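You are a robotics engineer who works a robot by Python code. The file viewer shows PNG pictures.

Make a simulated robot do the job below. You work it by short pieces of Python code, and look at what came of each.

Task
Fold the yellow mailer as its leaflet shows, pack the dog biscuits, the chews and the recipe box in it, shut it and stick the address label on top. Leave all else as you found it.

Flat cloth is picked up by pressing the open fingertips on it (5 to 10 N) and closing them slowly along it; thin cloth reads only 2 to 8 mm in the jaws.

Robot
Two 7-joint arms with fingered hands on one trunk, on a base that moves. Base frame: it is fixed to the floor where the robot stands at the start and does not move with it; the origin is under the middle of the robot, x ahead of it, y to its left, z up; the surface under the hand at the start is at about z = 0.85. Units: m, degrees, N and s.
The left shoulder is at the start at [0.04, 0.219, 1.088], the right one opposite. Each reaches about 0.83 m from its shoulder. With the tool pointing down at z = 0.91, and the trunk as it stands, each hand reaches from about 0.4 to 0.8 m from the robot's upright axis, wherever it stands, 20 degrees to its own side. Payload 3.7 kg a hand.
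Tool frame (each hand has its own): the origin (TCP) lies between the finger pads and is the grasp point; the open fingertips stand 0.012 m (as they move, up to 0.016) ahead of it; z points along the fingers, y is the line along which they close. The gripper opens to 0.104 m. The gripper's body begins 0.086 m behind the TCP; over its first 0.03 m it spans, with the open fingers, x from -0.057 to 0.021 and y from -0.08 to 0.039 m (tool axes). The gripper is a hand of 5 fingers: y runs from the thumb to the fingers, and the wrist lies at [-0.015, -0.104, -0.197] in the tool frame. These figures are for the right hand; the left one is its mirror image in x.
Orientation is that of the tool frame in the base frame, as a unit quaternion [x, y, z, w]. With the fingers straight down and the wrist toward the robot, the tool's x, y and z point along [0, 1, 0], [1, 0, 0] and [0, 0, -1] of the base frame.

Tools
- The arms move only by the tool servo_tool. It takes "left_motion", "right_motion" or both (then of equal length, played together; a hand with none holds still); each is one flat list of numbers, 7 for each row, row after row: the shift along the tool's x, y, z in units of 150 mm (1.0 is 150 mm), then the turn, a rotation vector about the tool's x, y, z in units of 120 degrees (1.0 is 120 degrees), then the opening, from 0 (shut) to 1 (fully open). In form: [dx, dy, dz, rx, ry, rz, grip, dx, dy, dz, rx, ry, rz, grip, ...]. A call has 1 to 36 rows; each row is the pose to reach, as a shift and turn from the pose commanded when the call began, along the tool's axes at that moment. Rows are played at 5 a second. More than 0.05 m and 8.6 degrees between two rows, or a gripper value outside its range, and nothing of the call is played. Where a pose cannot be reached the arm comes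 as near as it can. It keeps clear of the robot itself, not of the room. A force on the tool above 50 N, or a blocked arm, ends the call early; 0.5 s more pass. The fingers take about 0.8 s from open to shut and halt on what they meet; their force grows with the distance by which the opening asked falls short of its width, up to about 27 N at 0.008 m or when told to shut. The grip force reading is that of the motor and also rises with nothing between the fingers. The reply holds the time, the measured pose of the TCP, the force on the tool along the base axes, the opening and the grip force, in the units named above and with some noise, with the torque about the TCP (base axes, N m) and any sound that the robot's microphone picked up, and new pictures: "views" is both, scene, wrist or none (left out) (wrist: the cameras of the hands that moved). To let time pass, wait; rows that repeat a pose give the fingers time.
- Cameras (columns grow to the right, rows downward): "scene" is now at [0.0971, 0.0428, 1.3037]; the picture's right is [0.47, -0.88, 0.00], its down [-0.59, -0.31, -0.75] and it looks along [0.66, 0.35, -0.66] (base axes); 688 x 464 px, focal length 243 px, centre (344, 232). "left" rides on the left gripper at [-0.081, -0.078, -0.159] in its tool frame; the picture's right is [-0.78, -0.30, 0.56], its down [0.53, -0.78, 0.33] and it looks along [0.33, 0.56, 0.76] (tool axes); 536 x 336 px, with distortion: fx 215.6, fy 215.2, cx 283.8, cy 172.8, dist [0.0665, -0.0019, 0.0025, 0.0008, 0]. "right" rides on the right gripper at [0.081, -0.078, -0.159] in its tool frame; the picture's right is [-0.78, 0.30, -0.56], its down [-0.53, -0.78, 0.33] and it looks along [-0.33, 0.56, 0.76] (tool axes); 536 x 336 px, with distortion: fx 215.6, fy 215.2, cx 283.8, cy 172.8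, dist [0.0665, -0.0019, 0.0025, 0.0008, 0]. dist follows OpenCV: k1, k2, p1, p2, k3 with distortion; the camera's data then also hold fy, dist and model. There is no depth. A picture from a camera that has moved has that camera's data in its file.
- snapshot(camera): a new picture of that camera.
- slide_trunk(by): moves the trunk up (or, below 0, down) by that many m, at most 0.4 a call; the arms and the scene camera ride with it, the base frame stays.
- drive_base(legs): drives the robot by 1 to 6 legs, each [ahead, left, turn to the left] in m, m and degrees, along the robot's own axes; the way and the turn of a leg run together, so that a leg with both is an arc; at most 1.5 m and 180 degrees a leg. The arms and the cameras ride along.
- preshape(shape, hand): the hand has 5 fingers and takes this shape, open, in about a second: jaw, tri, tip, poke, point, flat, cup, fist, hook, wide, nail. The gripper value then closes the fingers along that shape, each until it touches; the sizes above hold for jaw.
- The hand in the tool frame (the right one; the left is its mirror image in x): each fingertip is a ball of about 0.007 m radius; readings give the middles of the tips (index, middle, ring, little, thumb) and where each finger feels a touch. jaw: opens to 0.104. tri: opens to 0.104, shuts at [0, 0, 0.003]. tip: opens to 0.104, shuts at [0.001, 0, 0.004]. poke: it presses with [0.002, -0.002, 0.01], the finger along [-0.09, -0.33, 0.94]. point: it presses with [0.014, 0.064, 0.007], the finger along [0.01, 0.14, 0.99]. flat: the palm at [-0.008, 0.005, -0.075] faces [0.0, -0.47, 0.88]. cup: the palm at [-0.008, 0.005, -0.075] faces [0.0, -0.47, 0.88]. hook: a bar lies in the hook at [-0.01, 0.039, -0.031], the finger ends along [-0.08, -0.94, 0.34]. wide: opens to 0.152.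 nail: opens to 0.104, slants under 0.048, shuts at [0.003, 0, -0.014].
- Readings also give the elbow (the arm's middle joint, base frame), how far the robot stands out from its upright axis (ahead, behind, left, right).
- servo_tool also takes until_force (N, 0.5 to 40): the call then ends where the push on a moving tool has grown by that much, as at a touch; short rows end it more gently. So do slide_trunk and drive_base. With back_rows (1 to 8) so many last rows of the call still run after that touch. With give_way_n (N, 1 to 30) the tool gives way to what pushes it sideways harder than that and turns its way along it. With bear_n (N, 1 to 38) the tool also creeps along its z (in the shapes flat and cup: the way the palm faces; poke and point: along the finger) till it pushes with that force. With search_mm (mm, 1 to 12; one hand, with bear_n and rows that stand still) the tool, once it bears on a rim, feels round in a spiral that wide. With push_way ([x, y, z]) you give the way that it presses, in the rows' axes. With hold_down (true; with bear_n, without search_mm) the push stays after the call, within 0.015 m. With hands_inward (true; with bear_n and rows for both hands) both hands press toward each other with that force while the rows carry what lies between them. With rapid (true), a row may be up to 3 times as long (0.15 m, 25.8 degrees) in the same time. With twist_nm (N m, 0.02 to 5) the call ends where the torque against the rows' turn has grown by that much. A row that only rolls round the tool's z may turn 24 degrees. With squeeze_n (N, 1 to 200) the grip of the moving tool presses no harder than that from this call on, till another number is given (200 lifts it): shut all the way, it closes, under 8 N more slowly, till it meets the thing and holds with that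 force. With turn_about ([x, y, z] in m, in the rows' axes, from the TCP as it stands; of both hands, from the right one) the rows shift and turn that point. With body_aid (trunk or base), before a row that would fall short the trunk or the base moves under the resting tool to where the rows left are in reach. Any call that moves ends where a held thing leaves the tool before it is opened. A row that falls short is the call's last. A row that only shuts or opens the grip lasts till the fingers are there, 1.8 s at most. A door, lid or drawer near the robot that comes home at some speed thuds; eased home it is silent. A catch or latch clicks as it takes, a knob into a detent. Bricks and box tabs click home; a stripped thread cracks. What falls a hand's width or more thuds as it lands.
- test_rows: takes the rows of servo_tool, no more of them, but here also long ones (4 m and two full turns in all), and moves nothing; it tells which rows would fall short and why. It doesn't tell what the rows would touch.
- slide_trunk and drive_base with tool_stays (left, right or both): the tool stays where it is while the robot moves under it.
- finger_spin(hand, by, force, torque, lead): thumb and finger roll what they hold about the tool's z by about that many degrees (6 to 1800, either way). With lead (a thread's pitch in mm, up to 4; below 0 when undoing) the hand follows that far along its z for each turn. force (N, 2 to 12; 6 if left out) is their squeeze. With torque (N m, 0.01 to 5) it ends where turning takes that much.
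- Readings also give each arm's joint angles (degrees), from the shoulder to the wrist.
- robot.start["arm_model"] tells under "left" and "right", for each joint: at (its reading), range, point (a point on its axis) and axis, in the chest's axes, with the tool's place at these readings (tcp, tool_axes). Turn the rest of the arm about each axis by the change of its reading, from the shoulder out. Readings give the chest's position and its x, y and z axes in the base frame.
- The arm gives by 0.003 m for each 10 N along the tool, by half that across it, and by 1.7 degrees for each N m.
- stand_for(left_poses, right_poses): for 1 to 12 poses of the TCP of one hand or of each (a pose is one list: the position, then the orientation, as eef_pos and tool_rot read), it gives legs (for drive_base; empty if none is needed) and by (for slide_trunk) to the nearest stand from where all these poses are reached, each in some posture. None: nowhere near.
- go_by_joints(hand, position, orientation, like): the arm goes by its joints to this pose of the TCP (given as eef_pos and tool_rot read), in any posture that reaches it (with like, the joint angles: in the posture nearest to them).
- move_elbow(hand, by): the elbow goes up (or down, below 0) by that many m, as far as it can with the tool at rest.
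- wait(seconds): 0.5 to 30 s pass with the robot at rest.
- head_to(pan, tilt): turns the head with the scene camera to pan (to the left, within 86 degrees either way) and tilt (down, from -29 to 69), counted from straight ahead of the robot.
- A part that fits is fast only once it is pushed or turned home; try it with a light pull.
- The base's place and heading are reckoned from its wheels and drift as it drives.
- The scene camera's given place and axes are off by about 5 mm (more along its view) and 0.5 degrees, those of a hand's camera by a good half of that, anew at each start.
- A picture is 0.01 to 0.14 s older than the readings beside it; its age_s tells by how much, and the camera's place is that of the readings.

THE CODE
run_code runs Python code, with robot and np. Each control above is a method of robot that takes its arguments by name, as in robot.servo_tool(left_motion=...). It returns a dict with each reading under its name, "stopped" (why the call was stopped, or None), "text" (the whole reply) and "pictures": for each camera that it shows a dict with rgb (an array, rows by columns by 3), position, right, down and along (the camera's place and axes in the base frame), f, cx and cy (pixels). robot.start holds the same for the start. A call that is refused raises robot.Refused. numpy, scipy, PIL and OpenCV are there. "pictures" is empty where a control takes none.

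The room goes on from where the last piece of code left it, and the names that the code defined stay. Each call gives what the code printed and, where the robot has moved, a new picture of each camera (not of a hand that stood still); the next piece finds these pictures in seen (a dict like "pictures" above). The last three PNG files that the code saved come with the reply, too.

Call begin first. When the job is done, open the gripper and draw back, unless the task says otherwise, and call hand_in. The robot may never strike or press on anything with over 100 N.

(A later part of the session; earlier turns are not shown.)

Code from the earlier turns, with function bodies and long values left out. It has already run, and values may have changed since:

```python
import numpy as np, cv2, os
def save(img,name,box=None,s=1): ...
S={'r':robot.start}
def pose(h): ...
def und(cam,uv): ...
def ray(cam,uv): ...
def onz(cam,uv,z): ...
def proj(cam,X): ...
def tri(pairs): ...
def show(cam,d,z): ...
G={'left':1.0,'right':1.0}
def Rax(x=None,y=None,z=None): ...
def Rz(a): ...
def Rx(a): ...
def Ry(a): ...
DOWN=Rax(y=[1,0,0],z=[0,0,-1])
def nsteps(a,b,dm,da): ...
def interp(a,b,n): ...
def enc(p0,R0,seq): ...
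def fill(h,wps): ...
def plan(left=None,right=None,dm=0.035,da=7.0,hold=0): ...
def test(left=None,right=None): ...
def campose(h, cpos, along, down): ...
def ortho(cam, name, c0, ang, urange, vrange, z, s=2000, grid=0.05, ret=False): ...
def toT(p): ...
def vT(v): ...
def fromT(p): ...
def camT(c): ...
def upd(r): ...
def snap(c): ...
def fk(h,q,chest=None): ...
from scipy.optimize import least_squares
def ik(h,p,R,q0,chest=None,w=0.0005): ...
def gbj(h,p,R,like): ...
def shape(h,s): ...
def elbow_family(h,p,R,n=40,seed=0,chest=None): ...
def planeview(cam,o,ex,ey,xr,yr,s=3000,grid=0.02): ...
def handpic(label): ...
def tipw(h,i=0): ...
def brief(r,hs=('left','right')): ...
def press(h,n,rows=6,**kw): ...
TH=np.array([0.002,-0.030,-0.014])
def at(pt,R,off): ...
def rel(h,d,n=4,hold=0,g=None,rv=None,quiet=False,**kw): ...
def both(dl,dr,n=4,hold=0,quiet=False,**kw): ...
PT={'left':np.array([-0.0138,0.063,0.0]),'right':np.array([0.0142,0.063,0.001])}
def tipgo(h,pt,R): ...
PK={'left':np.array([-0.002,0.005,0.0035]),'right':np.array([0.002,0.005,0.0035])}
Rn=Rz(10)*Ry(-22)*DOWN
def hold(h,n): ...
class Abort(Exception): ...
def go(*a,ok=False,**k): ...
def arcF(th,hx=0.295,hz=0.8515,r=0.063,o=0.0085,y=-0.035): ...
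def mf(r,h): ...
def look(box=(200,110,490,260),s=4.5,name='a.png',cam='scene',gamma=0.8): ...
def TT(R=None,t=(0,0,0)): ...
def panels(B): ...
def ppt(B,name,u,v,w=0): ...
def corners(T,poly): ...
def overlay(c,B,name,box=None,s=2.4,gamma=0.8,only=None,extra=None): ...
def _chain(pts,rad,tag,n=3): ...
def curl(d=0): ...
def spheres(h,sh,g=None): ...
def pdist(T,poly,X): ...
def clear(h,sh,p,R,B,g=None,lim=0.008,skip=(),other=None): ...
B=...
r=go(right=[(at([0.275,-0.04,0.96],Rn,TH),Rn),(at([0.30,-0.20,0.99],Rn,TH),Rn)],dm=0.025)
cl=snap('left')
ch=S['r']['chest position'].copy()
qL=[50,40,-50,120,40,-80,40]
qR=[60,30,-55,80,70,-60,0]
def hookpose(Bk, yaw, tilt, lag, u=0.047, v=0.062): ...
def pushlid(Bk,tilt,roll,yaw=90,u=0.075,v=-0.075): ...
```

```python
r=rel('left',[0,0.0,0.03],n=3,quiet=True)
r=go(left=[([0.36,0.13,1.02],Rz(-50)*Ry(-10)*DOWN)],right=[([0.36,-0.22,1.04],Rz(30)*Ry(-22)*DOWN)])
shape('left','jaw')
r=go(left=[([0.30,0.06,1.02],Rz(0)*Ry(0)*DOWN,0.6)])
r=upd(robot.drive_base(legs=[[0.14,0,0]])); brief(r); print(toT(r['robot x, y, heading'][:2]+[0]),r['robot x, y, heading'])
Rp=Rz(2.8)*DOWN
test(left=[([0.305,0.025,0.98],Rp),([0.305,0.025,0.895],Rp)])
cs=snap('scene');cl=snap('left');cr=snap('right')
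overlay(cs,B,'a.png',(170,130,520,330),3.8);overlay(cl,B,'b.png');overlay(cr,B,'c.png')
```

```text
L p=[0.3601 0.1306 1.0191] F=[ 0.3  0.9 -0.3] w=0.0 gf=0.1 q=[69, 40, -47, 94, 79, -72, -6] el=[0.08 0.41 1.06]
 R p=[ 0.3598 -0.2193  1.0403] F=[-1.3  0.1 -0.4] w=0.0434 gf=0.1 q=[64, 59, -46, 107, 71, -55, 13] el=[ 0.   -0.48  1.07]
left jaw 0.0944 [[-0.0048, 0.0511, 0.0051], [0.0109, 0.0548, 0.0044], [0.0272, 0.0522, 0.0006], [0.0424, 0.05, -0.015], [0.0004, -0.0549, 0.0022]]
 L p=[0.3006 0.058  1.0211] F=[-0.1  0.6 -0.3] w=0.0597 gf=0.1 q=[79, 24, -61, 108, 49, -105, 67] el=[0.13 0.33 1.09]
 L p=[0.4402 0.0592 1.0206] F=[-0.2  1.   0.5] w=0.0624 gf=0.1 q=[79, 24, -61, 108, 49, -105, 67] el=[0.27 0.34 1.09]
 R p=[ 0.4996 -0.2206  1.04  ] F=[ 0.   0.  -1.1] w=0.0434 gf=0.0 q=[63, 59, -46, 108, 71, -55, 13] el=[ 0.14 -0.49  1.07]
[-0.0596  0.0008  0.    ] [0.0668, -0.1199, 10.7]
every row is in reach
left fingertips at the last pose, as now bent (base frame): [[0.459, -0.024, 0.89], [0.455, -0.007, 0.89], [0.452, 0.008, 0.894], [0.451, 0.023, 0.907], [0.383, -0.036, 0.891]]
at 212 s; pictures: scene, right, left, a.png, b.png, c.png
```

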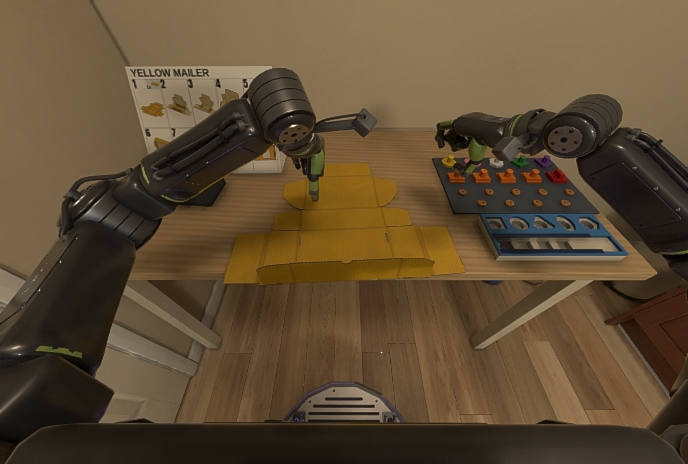

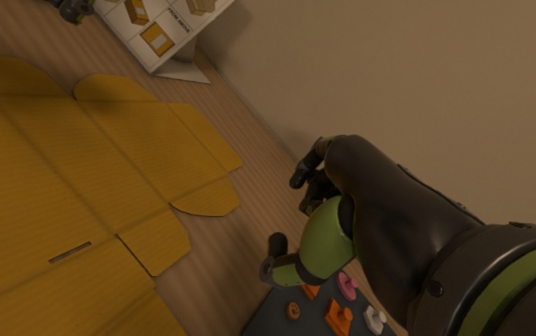

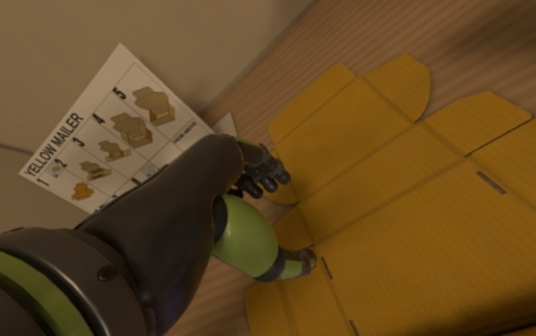

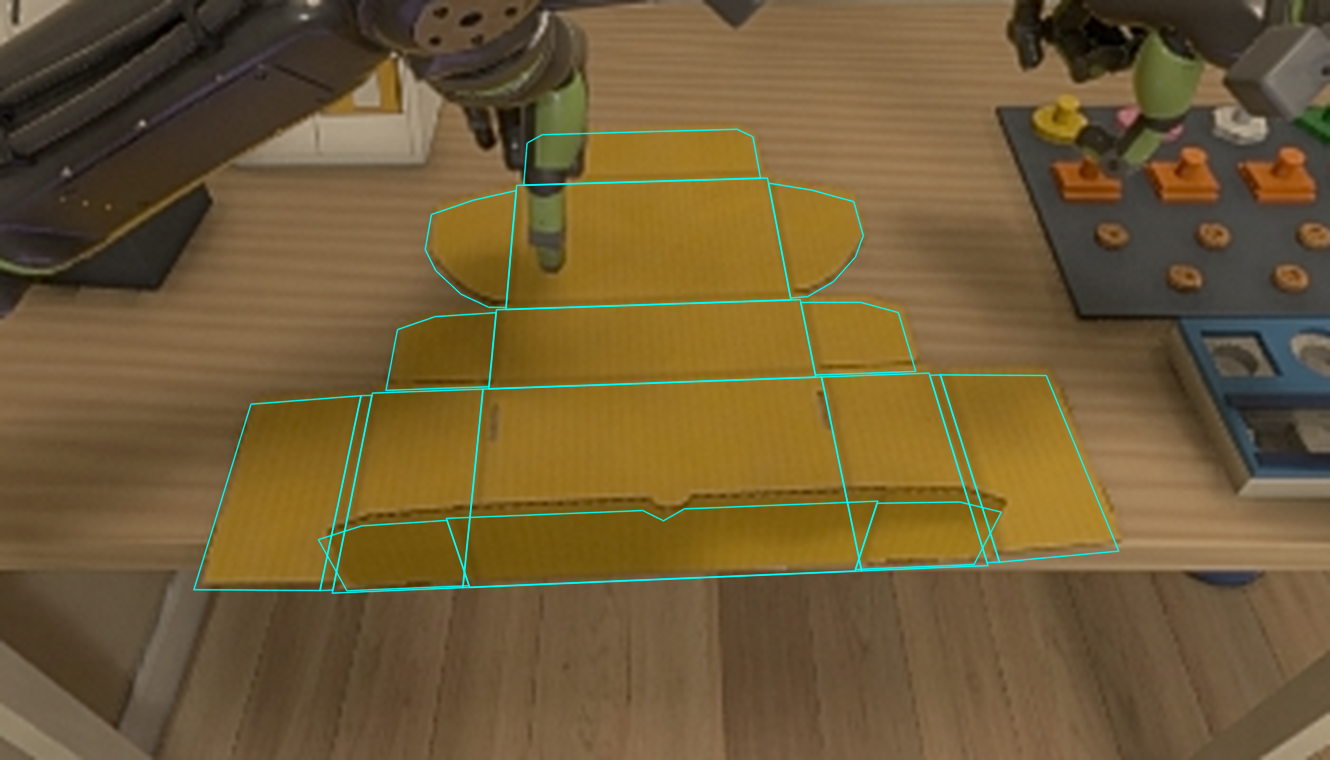

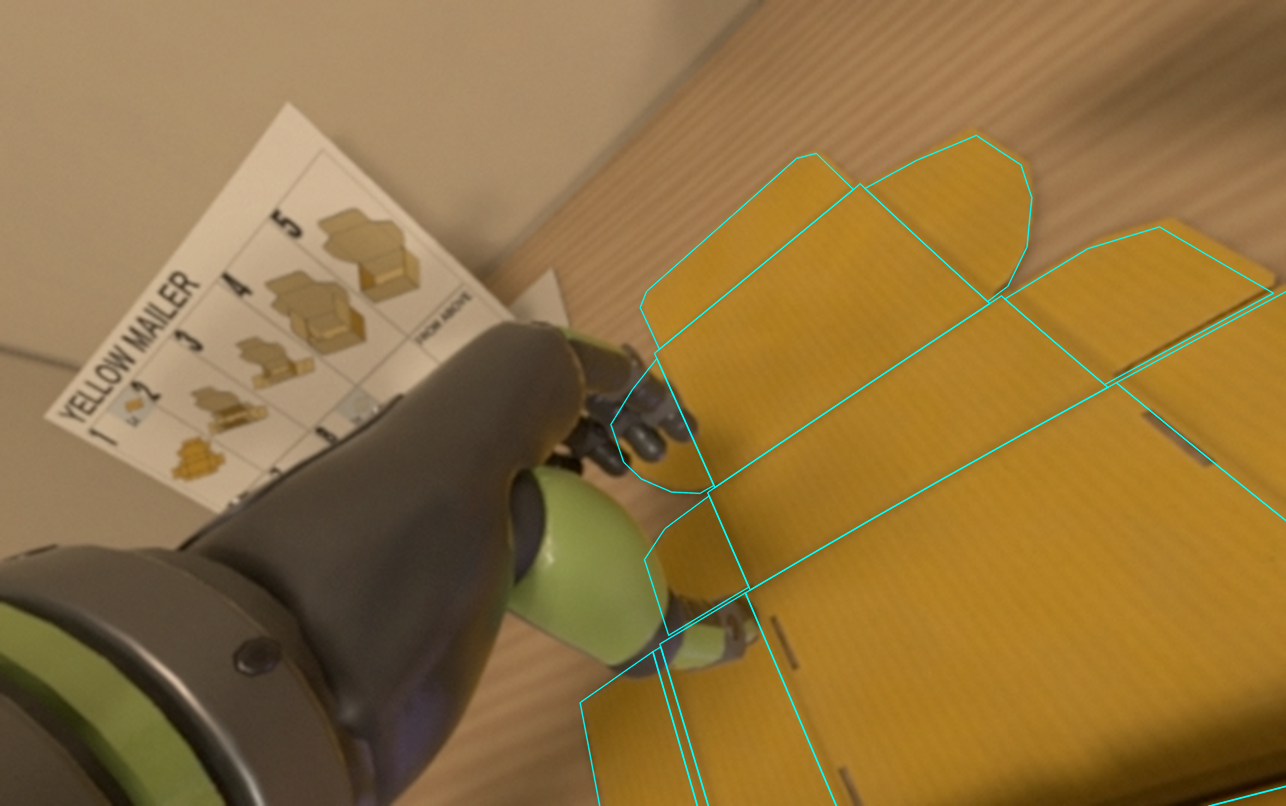

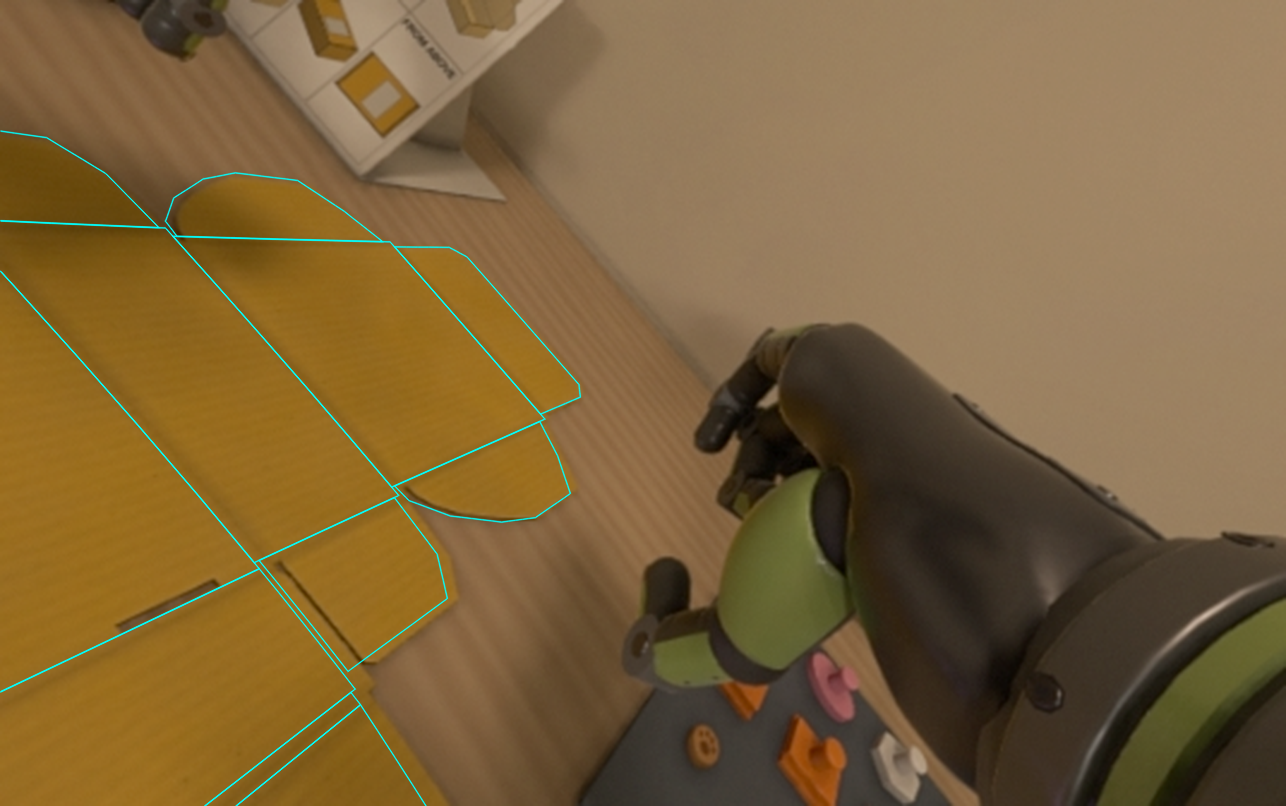

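```python
B.update(x=0.383,y=0.0,front=92)
r=go(left=[([0.308,0.025,0.985],Rp),([0.308,0.025,0.897],Rp)],dm=0.02)
r=go(left=[(None,None,0.0)],hold=1,squeeze_n=15)
print(r['left_fingertips'])
r=go(left=[([0.328,0.025,1.005],Rz(2.8)*Ry(6)*DOWN)],dm=0.01,hold=3); print(mf(r,'left'))
Rh=Rz(2.8)*Rz(52)*Ry(-28)*DOWN
r=go(right=[(at([0.585,-0.205,0.93],Rh,TH),Rh)],dm=0.025)
cs=look((170,100,520,330),3.8,'a.png');cr=look(None,2.4,'b.png','right')
```

```text
L p=[0.3086 0.0276 0.8955] F=[0.2 0.3 0.8] w=0.0624 gf=0.1 q=[90, 22, -100, 131, 50, -97, 113] el=[0.28 0.32 1.14]
  off left [ 0.0006  0.0026 -0.0015] 0.1
 L p=[0.3086 0.0275 0.8954] F=[ 0.2  0.1 -0.7] w=0.0001 gf=15.0 q=[90, 22, -100, 131, 50, -97, 112] el=[0.28 0.32 1.14]
  >> left_mean force: [-0.1, -0.08, -0.04] | left_touch: [[-0.006, -0.0004, 0.004], [0.0106, -0.0021, 0.0022], [0.0286, -0.002, 0.0009], [0.0436, -0.0024, -0.0121], [0.0002, -0.0035, 0.0031]] | right_mean force: [-0.16, -0.12, -0.02]
[[-0.0057, 0.0032, 0.0038], [0.0109, 0.0032, 0.0018], [0.028, 0.0033, 0.0015], [0.043, 0.0036, -0.012], [0.0004, -0.0091, 0.003]]
 L p=[0.3282 0.0237 1.0062] F=[ 0.1 -0.6 -0.4] w=0.0001 gf=14.8 q=[102, 23, -85, 122, 74, -98, 99] el=[0.27 0.33 1.2 ]
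  >> left_mean force: [0.25, -0.25, -0.49] | left_touch: [[-0.0058, 0.0001, 0.0038], [0.0118, -0.0018, 0.0024], [0.0264, -0.0035, -0.0003], -, [0.0004, -0.0043, 0.0029]] | right_mean force: [0.05, -0.14, 0.06]
[ 0.2  -0.29 -0.49]
 R p=[ 0.6077 -0.1786  0.9326] F=[ 1.1  0.5 -0.3] w=0.0434 gf=0.1 q=[60, 34, -42, 60, 102, -55, -54] el=[ 0.22 -0.38  1.02]
  >> left_touch: [[-0.0054, -0.0003, 0.0044], [0.01, -0.0019, 0.0021], [0.0268, -0.0033, -0.0004], -, [0.0017, -0.0041, 0.0027]]
at 224 s; pictures: scene, right, left, a.png, b.png
```

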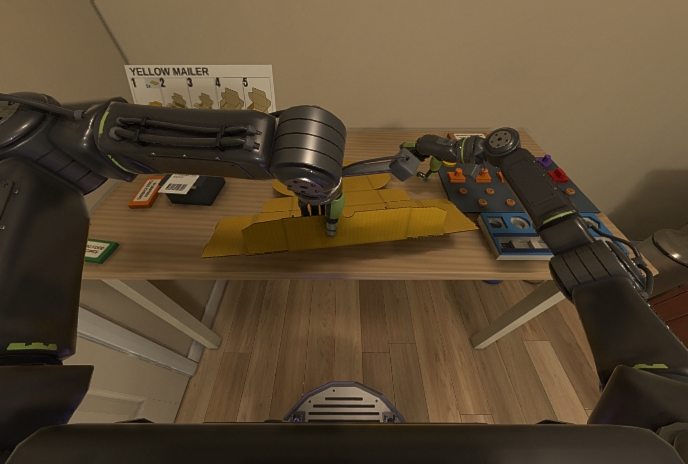

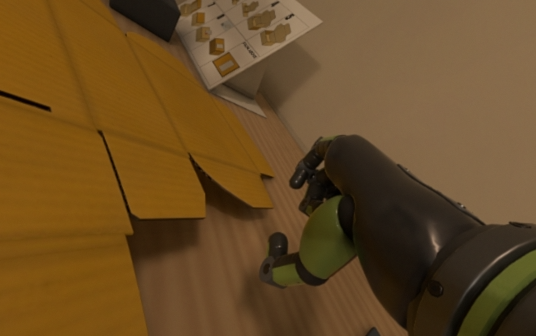

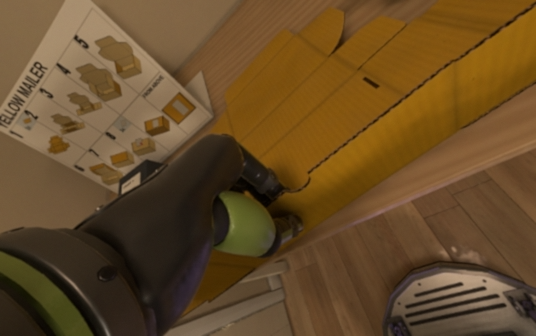

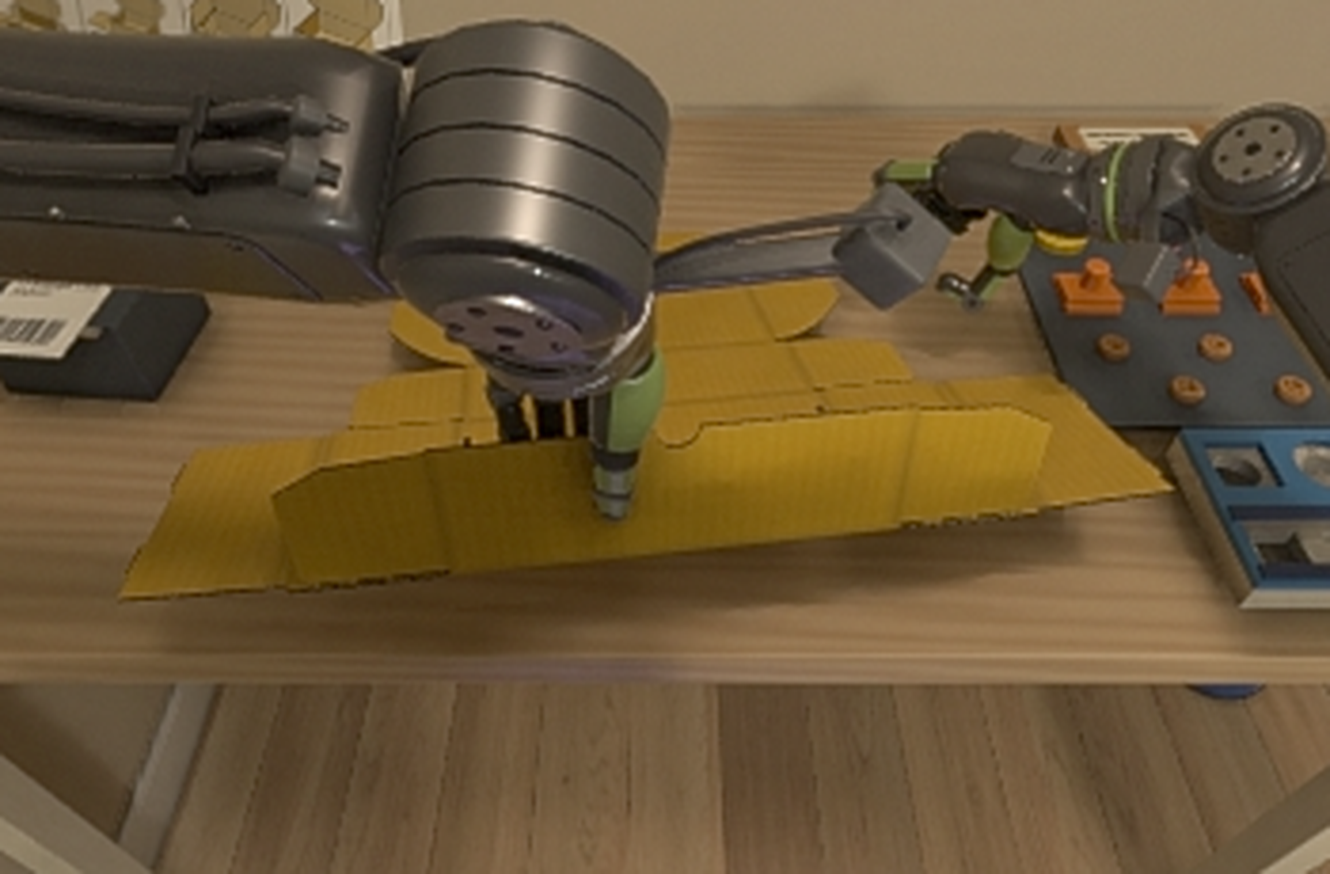

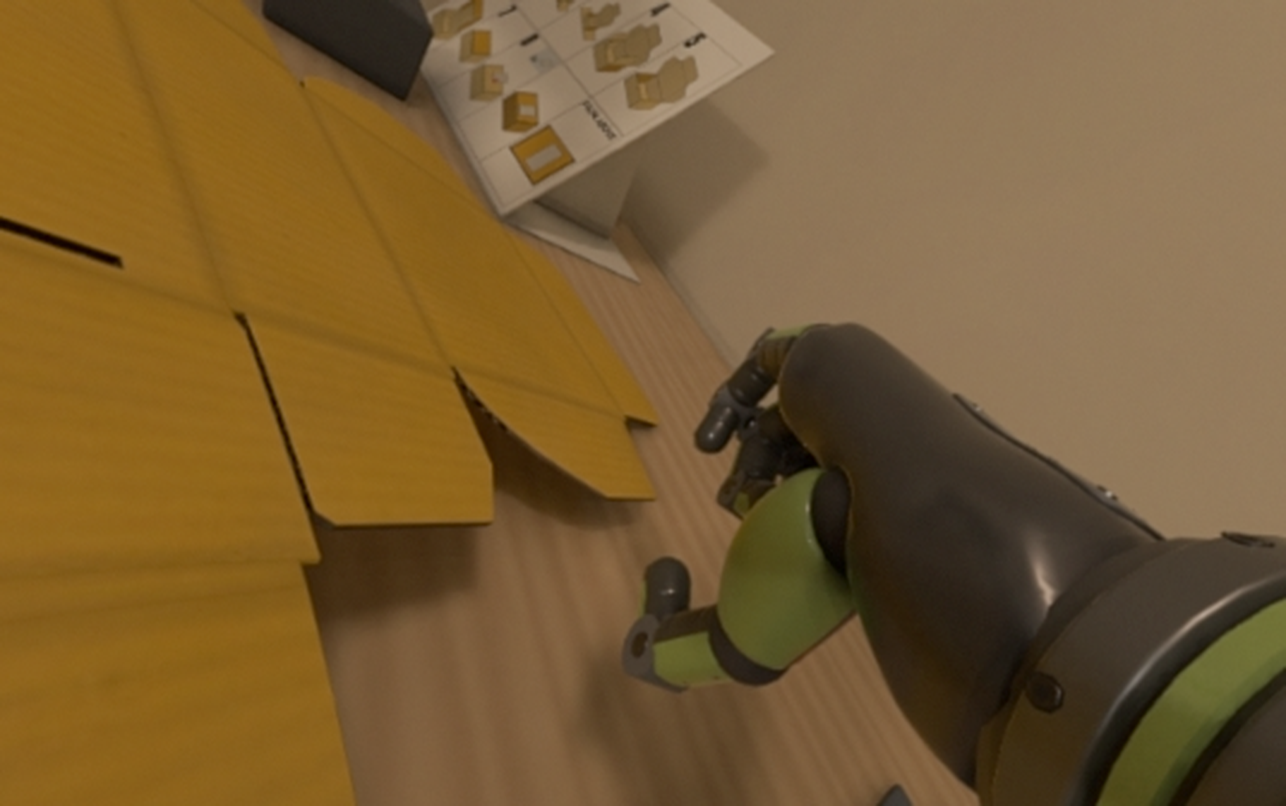

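```python
def obs(c,box,s,lst):
    o=np.array(box[:2] if box else (0,0),float)
    return [(c,n,u,v,np.array(px)/s+o) for n,u,v,px in lst]
SC={'x':0.001,'y':0.001,'z':0.001}
def fit(B,O,keys,prior=None,verbose=True):
    B0=dict(B); x0=np.array([B0.get(k,0.8515 if k=='z' else 0)/SC.get(k,1) for k in keys])
    def mk(x): return dict(B0,**{k:float(v*SC.get(k,1)) for k,v in zip(keys,x)})
    def f(x):
        Pn=panels(mk(x)); r=[]
        for c,n,u,v,px in O:
            X=(Pn[n][0]@[u,v,0,1])[:3]; d=ray(c,px)[0]; w=X-c['position']; r+=list((w-d*(w@d))*1000)
        return np.r_[r,(x-x0)*np.array([(prior or {}).get(k,0.03) for k in keys])]
    s=least_squares(f,x0); Bn=mk(s.x)
    if verbose:
        print({k:round(Bn[k],4 if k in SC else 1) for k in keys}); print(' res mm',np.linalg.norm(f(s.x)[:3*len(O)].reshape(-1,3),axis=1).round(1))
    return Bn
O=obs(cs,(170,100),3.8,[('iL',.074,.07,(120,600)),('iL',.074,-.07,(187,452)),('iR',.074,-.07,(1172,489)),('iR',.074,.07,(1057,376)),('front',.065,0,(681,445)),('dR',.068,.113,(828,281))])+obs(cr,None,2.4,[('dR',.068,.113,(654,498)),('dR',.068,.07,(607,498)),('dR',0,.002,(455,368)),('dR',0,.141,(628,418)),('eBR',.071,.06,(492,522)),('eBR',0,.002,(238,314)),('sR',.076,.076,(318,560))])
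Bl=fit(dict(B,z=0.93,pitch=14,x=0.4),O,['x','y','z','yaw','pitch','roll','back','lid','front'],prior={'back':0.3,'lid':0.3,'front':0.3})
for u,v in ((0.035,0.018),(0.057,0.045),(0.068,0.07),(0.046,0.065),(0.068,0.113)): print(ppt(Bl,'dR',u,v))
print(ppt(Bl,'tuck',0.072,0.08),ppt(Bl,'tuck',0.072,-0.08))
overlay(cr,Bl,'b.png')
```

```text
{'x': 0.3978, 'y': 0.0014, 'z': 0.9427, 'yaw': 8.7, 'pitch': 15.1, 'roll': 1.2, 'back': -0.7, 'lid': 3.1, 'front': 88.0}
 res mm [1.5 4.  2.7 3.1 0.7 7.1 2.9 4.1 1.6 4.3 0.7 2.4 1.9]
[ 0.5816 -0.114   0.895 ]
[ 0.6109 -0.1318  0.8886]
[ 0.6366 -0.139   0.8829]
[ 0.6286 -0.118   0.8844]
[ 0.6781 -0.1327  0.8734]
[0.744  0.1353 0.8551] [ 0.7674 -0.023   0.8518]
at 224 s; pictures: b.png
```

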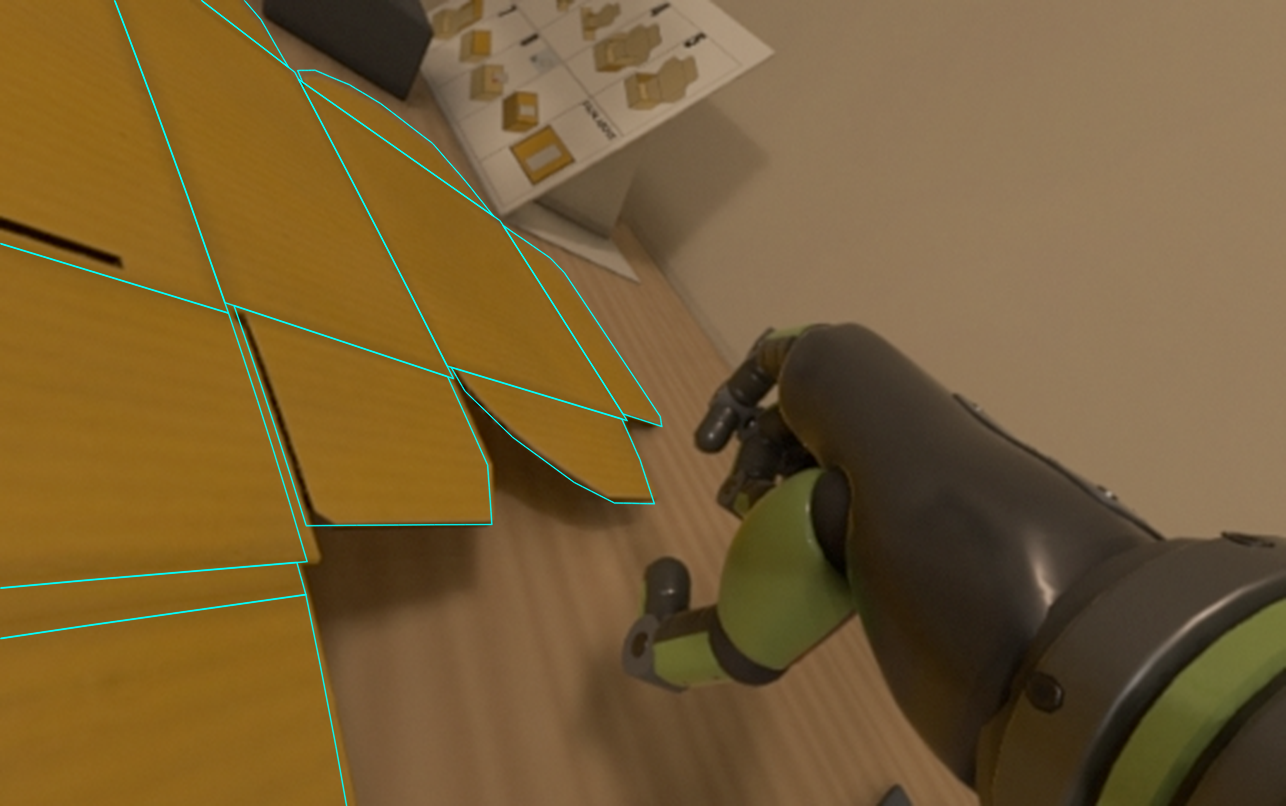

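```python
r=go(left=[([0.311,0.025,1.005],Rz(-5.5)*Ry(6)*DOWN)],dm=0.004,da=1.5,hold=2)
cs=snap('scene');cr=snap('right')
Bl2=dict(Bl,x=0.382,y=-0.008,yaw=0.5,roll=0)
overlay(cs,Bl2,'a.png',(170,100,520,330),3.8);overlay(cr,Bl2,'b.png')
```

```text
L p=[0.3109 0.0256 1.0051] F=[-0.5 -0.5 -1. ] w=0.0001 gf=14.6 q=[101, 26, -84, 127, 73, -95, 94] el=[0.27 0.34 1.2 ]
  >> left_mean force: [0.1, 0.39, -0.34] | left_touch: [[-0.0094, 0.0017, 0.0053], [0.0102, -0.003, 0.0014], [0.026, -0.006, -0.0005], -, [0.0003, -0.0039, 0.0032]] | right_mean force: [0.29, 0.17, -0.54]
at 225 s; pictures: scene, left, a.png, b.png
```

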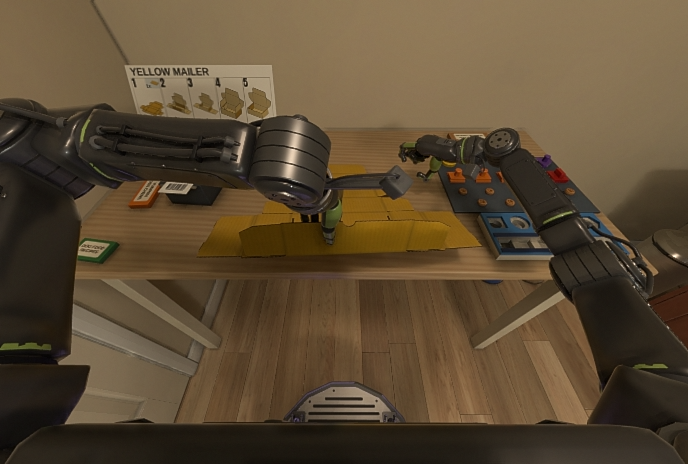

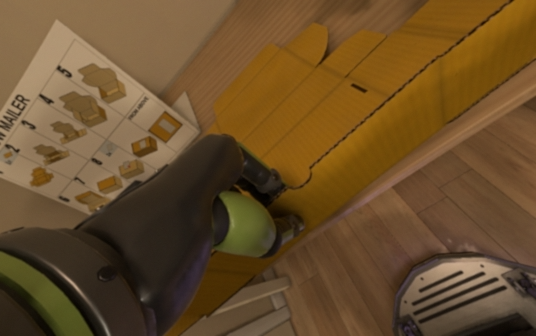

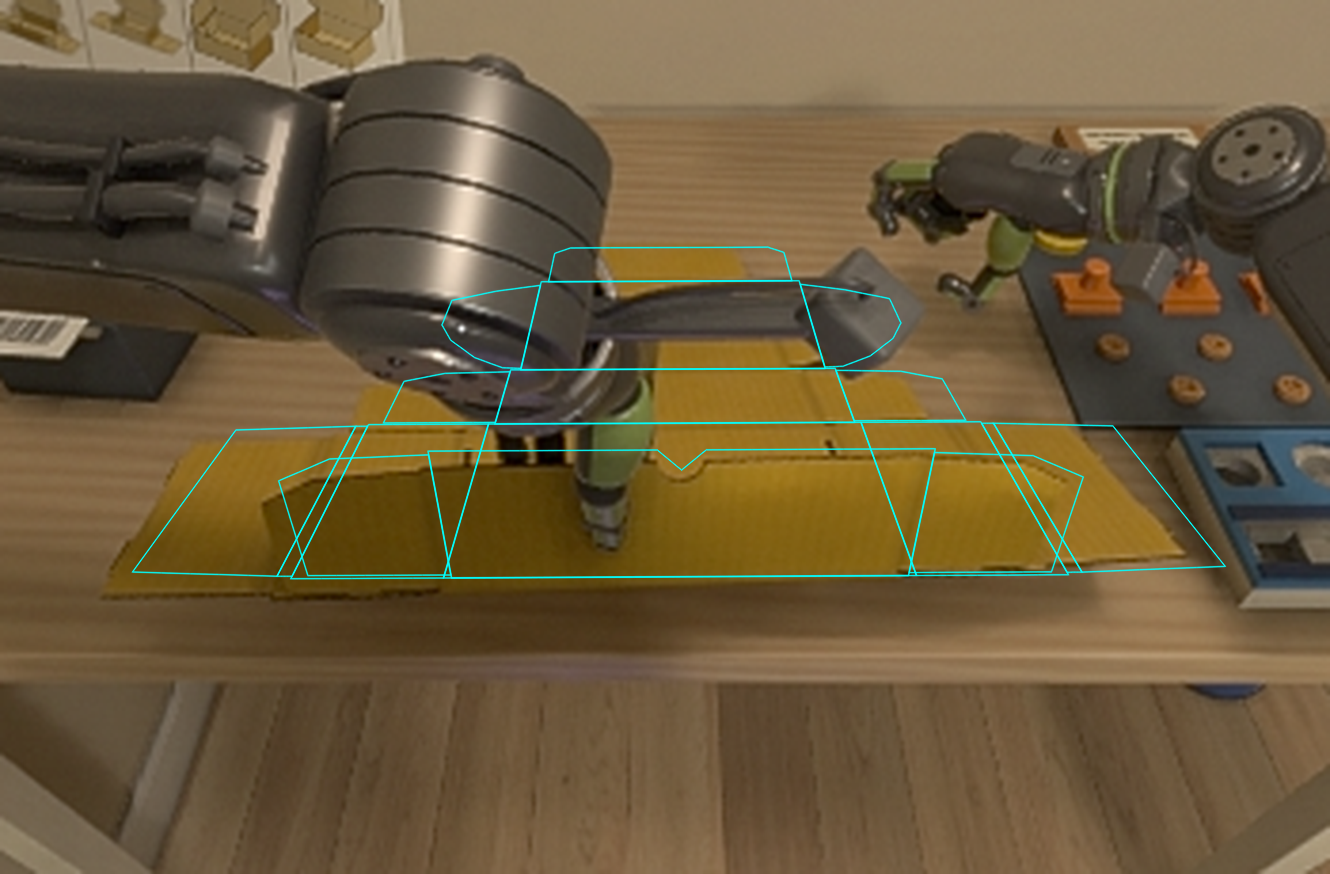

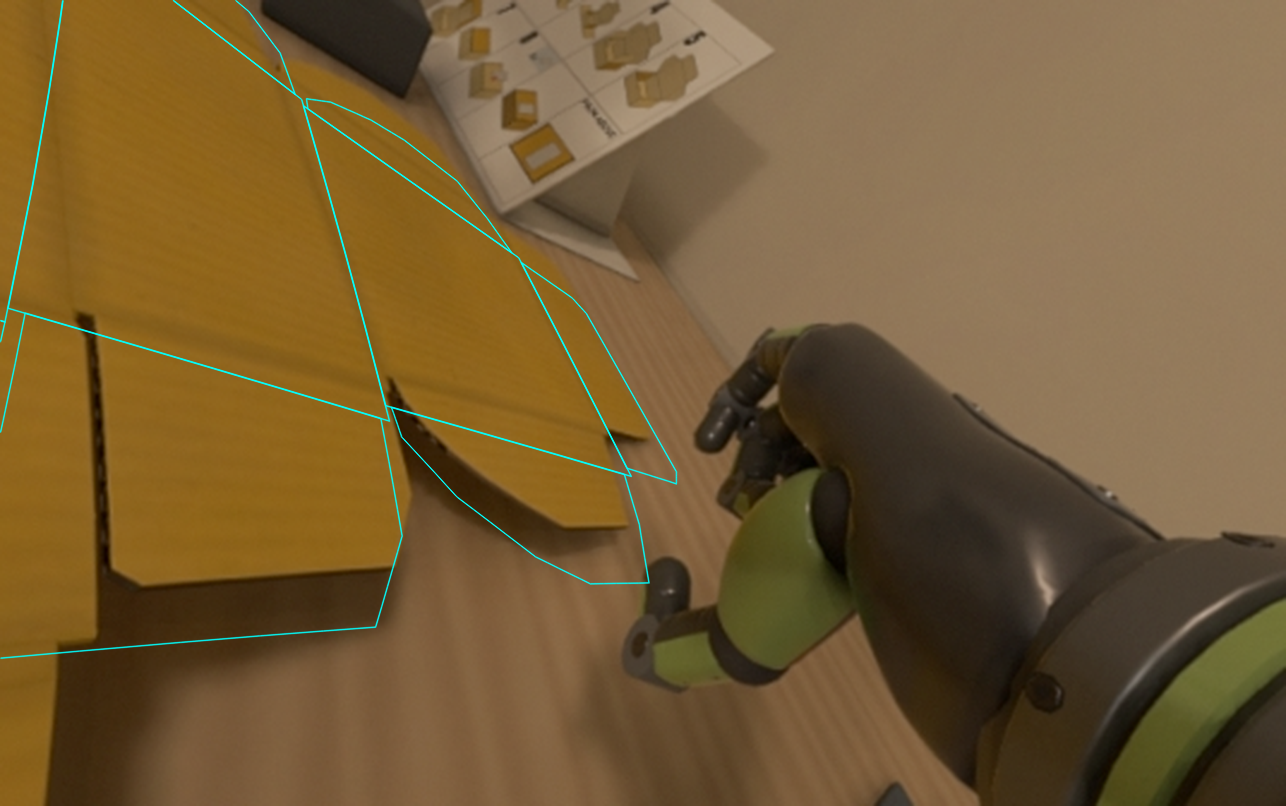

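```python
O=obs(cs,(170,100),3.8,[('iL',.074,.07,(102,597)),('iL',.074,-.07,(189,446)),('iR',.074,-.07,(1185,552)),('iR',.074,.07,(1068,422)),('front',.065,0,(682,477))])+obs(cr,None,2.4,[('dR',.068,.113,(626,526)),('dR',.068,.07,(563,526)),('dR',0,.002,(390,376)),('dR',0,.141,(606,435)),('eBR',.071,.06,(392,567)),('eBR',0,.002,(90,315)),('sR',.076,.076,(97,638))])
Bl=fit(Bl2,O,['x','y','z','yaw','pitch','roll','back','lid','front'],prior={'back':0.3,'lid':0.3,'front':0.3})
for u,v in ((0.035,0.018),(0.057,0.045),(0.068,0.07),(0.046,0.065),(0.068,0.113)): print(ppt(Bl,'dR',u,v))
Rh=Rz(3.5)*Rz(52)*Ry(-27)*DOWN
tg=ppt(Bl,'dR',0.043,0.058); tg[2]=0.866
dirh=Rz(55.5).apply([1,0,0])
for pt in (tg-0.04*dirh+[0,0,0.02],tg-0.04*dirh,tg-0.02*dirh,tg):
    p=at(pt,Rh,TH); print(pt,ik('right',p,Rh,S['r']['right_joint angles'])[:2],clear('right','nail',p,Rh,Bl))
```

```text
{'x': 0.3807, 'y': 0.0008, 'z': 0.9393, 'yaw': 6.3, 'pitch': 15.3, 'roll': 3.4, 'back': -0.4, 'lid': 4.8, 'front': 86.9}
 res mm [0.6 1.9 0.2 1.9 0.7 1.2 4.4 1.3 2.9 0.8 1.7 1.5]
[ 0.5581 -0.1223  0.8868]
[ 0.5865 -0.1413  0.8804]
[ 0.612  -0.1497  0.875 ]
[ 0.605  -0.1283  0.8772]
[ 0.654  -0.1453  0.8668]
[ 0.5753 -0.159   0.886 ] (array([ 56.3,  30.6, -45.4,  62.9,  98.5, -48.8, -52.5]), 0.0) {}
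[ 0.5753 -0.159   0.866 ] (array([ 54.7,  29.6, -44.9,  60.9,  99.3, -48. , -55.7]), 0.0) {'idx2-dR': 7, 'thb1-table': 6, 'thb2-table': 7}
[ 0.5866 -0.1426  0.866 ] (array([ 56.6,  26.3, -45.6,  57. ,  98.7, -47.7, -56.3]), 0.0) {'thb2-dR': 6, 'thb1-table': 6, 'thb2-table': 7}
[ 0.5979 -0.1261  0.866 ] (array([ 58.5,  22.8, -46.1,  52.6,  98.4, -47.4, -57.5]), 0.0) {'thb0-dR': 6, 'thb1-dR': -5, 'thb2-dR': 4, 'thb1-table': 6, 'thb2-table': 7}
at 225 s; pictures: none, as the robot has not moved
```

```python
tg=ppt(Bl,'dR',0.046,0.056); tg[2]=0.863
r=go(right=[(at(tg-0.045*dirh+[0,0,0.03],Rh,TH),Rh),(at(tg-0.04*dirh,Rh,TH),Rh)],dm=0.012)
r=go(right=[(at(tg,Rh,TH),Rh)],dm=0.006,hold=2); print(tipw('right',4),tipw('right',0))
cr=look(None,2.4,'b.png','right')
```

```text
R p=[ 0.5922 -0.136   0.8632] F=[ 0.  -0.3  1. ] w=0.0436 gf=0.1 q=[53, 30, -44, 61, 100, -48, -57] el=[ 0.21 -0.36  0.98]
  >> left_touch: [[-0.0051, -0.0001, 0.0042], [0.0095, -0.0019, 0.0009], [0.0274, -0.0048, -0.0011], -, [0.0016, -0.004, 0.0031]] | right_touch: [-, -, -, -, [-0.0005, -0.0557, -0.0136]]
 R p=[ 0.6172 -0.1023  0.8655] F=[-0.5  0.1 -0.2] w=0.0446 gf=0.0 q=[58, 23, -45, 52, 98, -48, -59] el=[ 0.24 -0.33  0.99]
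  >> left_mean force: [0.11, -0.17, -0.91] | left_touch: [[-0.0052, 0.0003, 0.0038], [0.0099, -0.0028, 0.0007], [0.0257, -0.0051, -0.0008], -, [0.0015, -0.0041, 0.0023]] | right_mean force: [0.08, 0.09, -0.27]
[ 0.598 -0.13   0.865] [ 0.6278 -0.0856  0.8917]
at 229 s; pictures: scene, right, b.png
```

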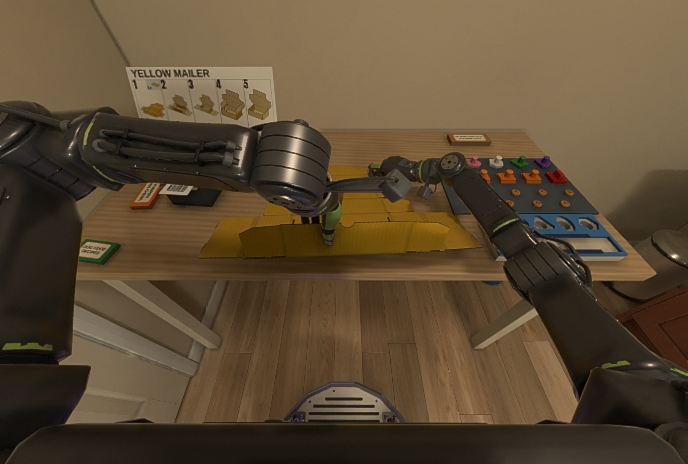

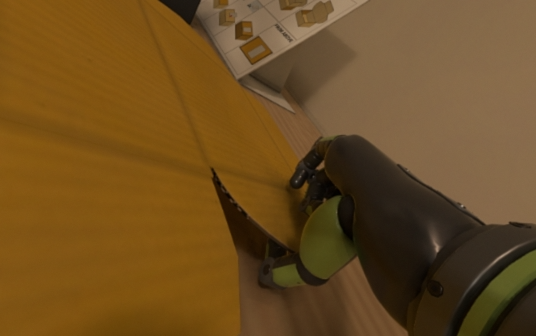

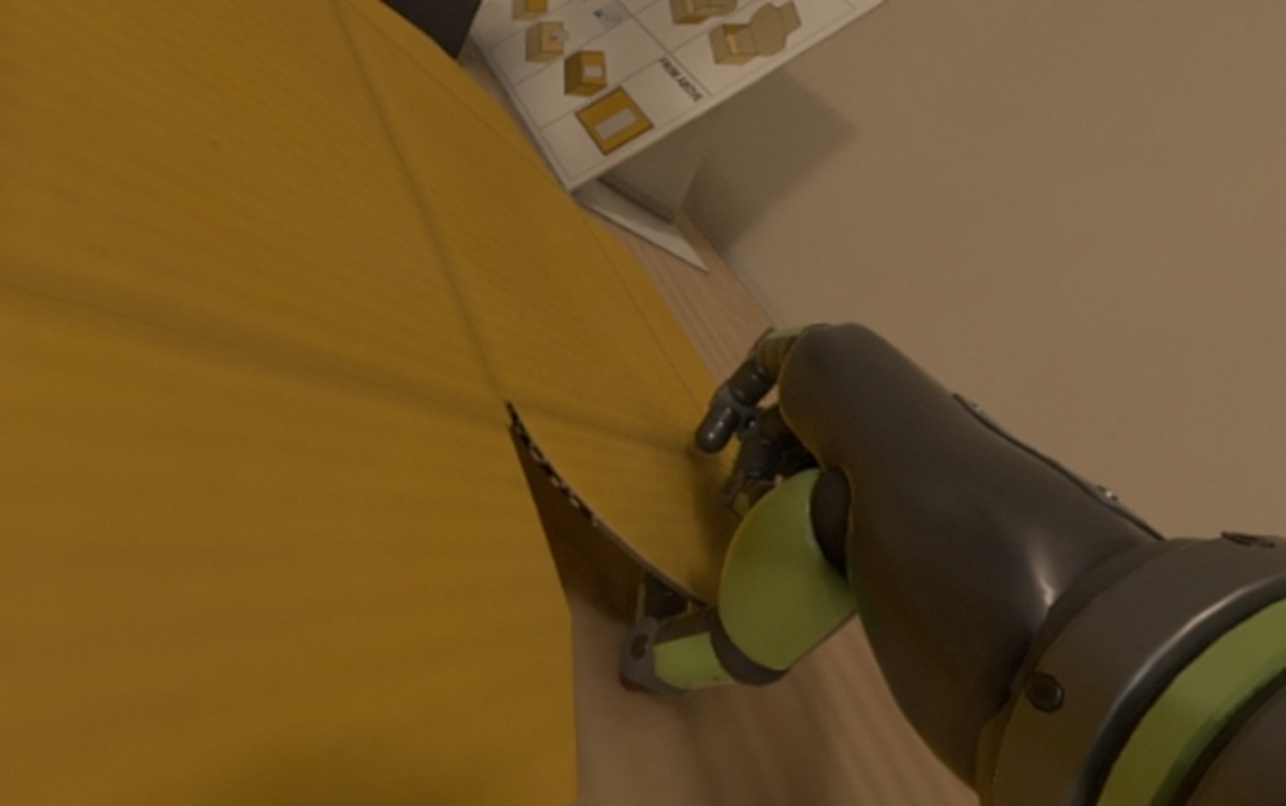

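```python
r=go(left=[([0.307,0.025,0.95],Rz(-4)*Ry(3)*DOWN),([0.297,0.025,0.899],Rz(-3)*Ry(0)*DOWN)],dm=0.008,hold=3); print(mf(r,'left'),mf(r,'right'))
cr=look(None,2.4,'b.png','right')
```

```text
L p=[0.2974 0.0254 0.8982] F=[ 0.9 -0.3 -0.2] w=0.0001 gf=15.3 q=[90, 22, -100, 134, 48, -95, 108] el=[0.28 0.32 1.13]
  >> left_mean force: [0.12, -0.21, -0.45] | left_touch: [[-0.0076, 0.0001, 0.0049], [0.0083, -0.0029, 0.0021], [0.0274, -0.0052, -0.0001], -, [0.0, -0.0034, 0.0031]] | right_mean force: [-0.02, -0.02, -0.54] | right_touch: [-, -, -, -, [0.0022, -0.027, -0.022]]
[ 0.08 -0.23 -0.45] [-0.02 -0.02 -0.54]
at 233 s; pictures: scene, left, b.png
```

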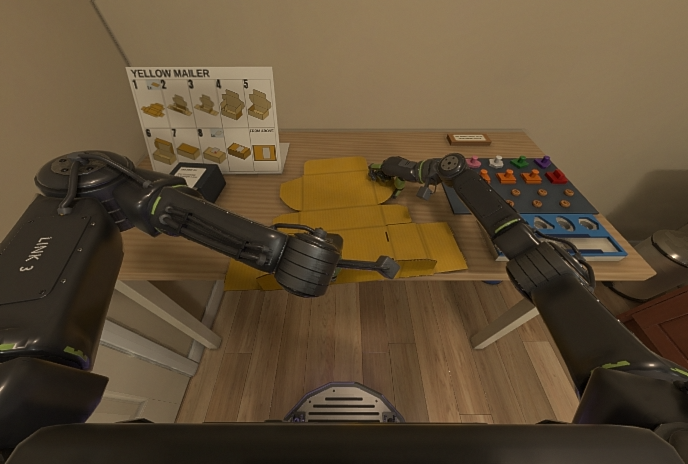

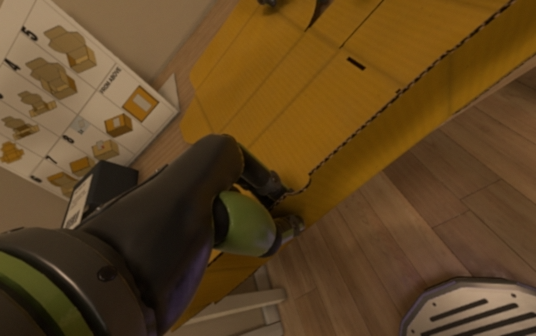

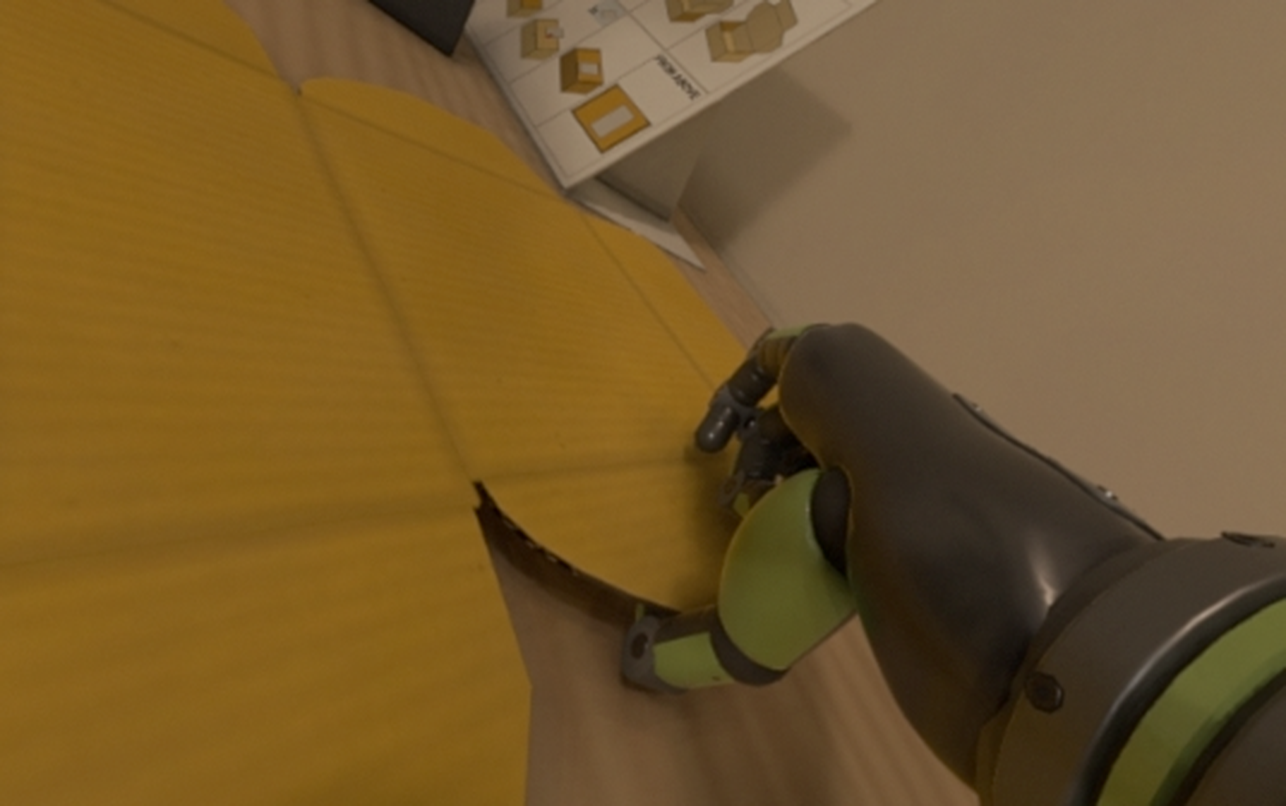

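```python
r=go(left=[(None,None,0.25),(None,None,0.5)],hold=2,squeeze_n=200)
r=go(left=[([0.305,0.035,0.99],None)],dm=0.02)
r=go(left=[([0.36,0.06,1.0],Rz(-45)*Ry(-10)*DOWN)],dm=0.02)
shape('left','poke');G['left']=0
RLp=Rz(-80)*Ry(-20)*DOWN
r=go(left=[(at([0.378,0.015,0.96],RLp,PK['left']),RLp)],dm=0.02)
cs=snap('scene');cl=snap('left');cr=snap('right')
B.update(x=0.374,y=0.002,yaw=5.5,back=5,dR=8)
overlay(cs,B,'a.png',(170,130,520,330),3.8);overlay(cl,B,'b.png');overlay(cr,B,'c.png')
```

```text
L p=[0.2975 0.0254 0.8982] F=[ 0.5 -0.1  0.2] w=0.0511 gf=0.2 q=[90, 23, -100, 134, 48, -95, 108] el=[0.28 0.32 1.13]
  >> left_mean force: [0.29, -0.14, 0.01] | right_mean force: [-0.25, 0.11, -0.46] | right_touch: [-, -, -, -, [0.0016, -0.0255, -0.0215]]
 L p=[0.3036 0.0346 0.9903] F=[-0.1  0.5  0.1] w=0.0511 gf=0.1 q=[100, 26, -87, 133, 65, -98, 102] el=[0.27 0.34 1.19]
  >> right_touch: [-, -, -, -, [0.002, -0.0259, -0.0224]]
 L p=[0.3609 0.061  0.9996] F=[ 0.  -0.5 -0.7] w=0.0511 gf=0.1 q=[94, 50, -86, 129, 66, -56, 43] el=[0.2  0.45 1.16]
  >> right_touch: [-, -, -, -, [0.002, -0.0259, -0.021]]
left poke 0.0 [[-0.0027, 0.0032, 0.0042], [0.009, -0.0028, -0.0454], [0.025, -0.0068, -0.0516], [0.0389, -0.0088, -0.0556], [-0.0101, 0.0017, -0.0387]]
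 L p=[0.3785 0.0204 0.9618] F=[-0.1 -0.2  0.9] w=0.0 gf=0.1 q=[82, 47, -85, 110, 108, -38, -29] el=[0.21 0.44 1.11]
  >> right_touch: [-, -, -, -, [0.0012, -0.0257, -0.022]]
at 242 s; pictures: scene, left, a.png, b.png, c.png
```

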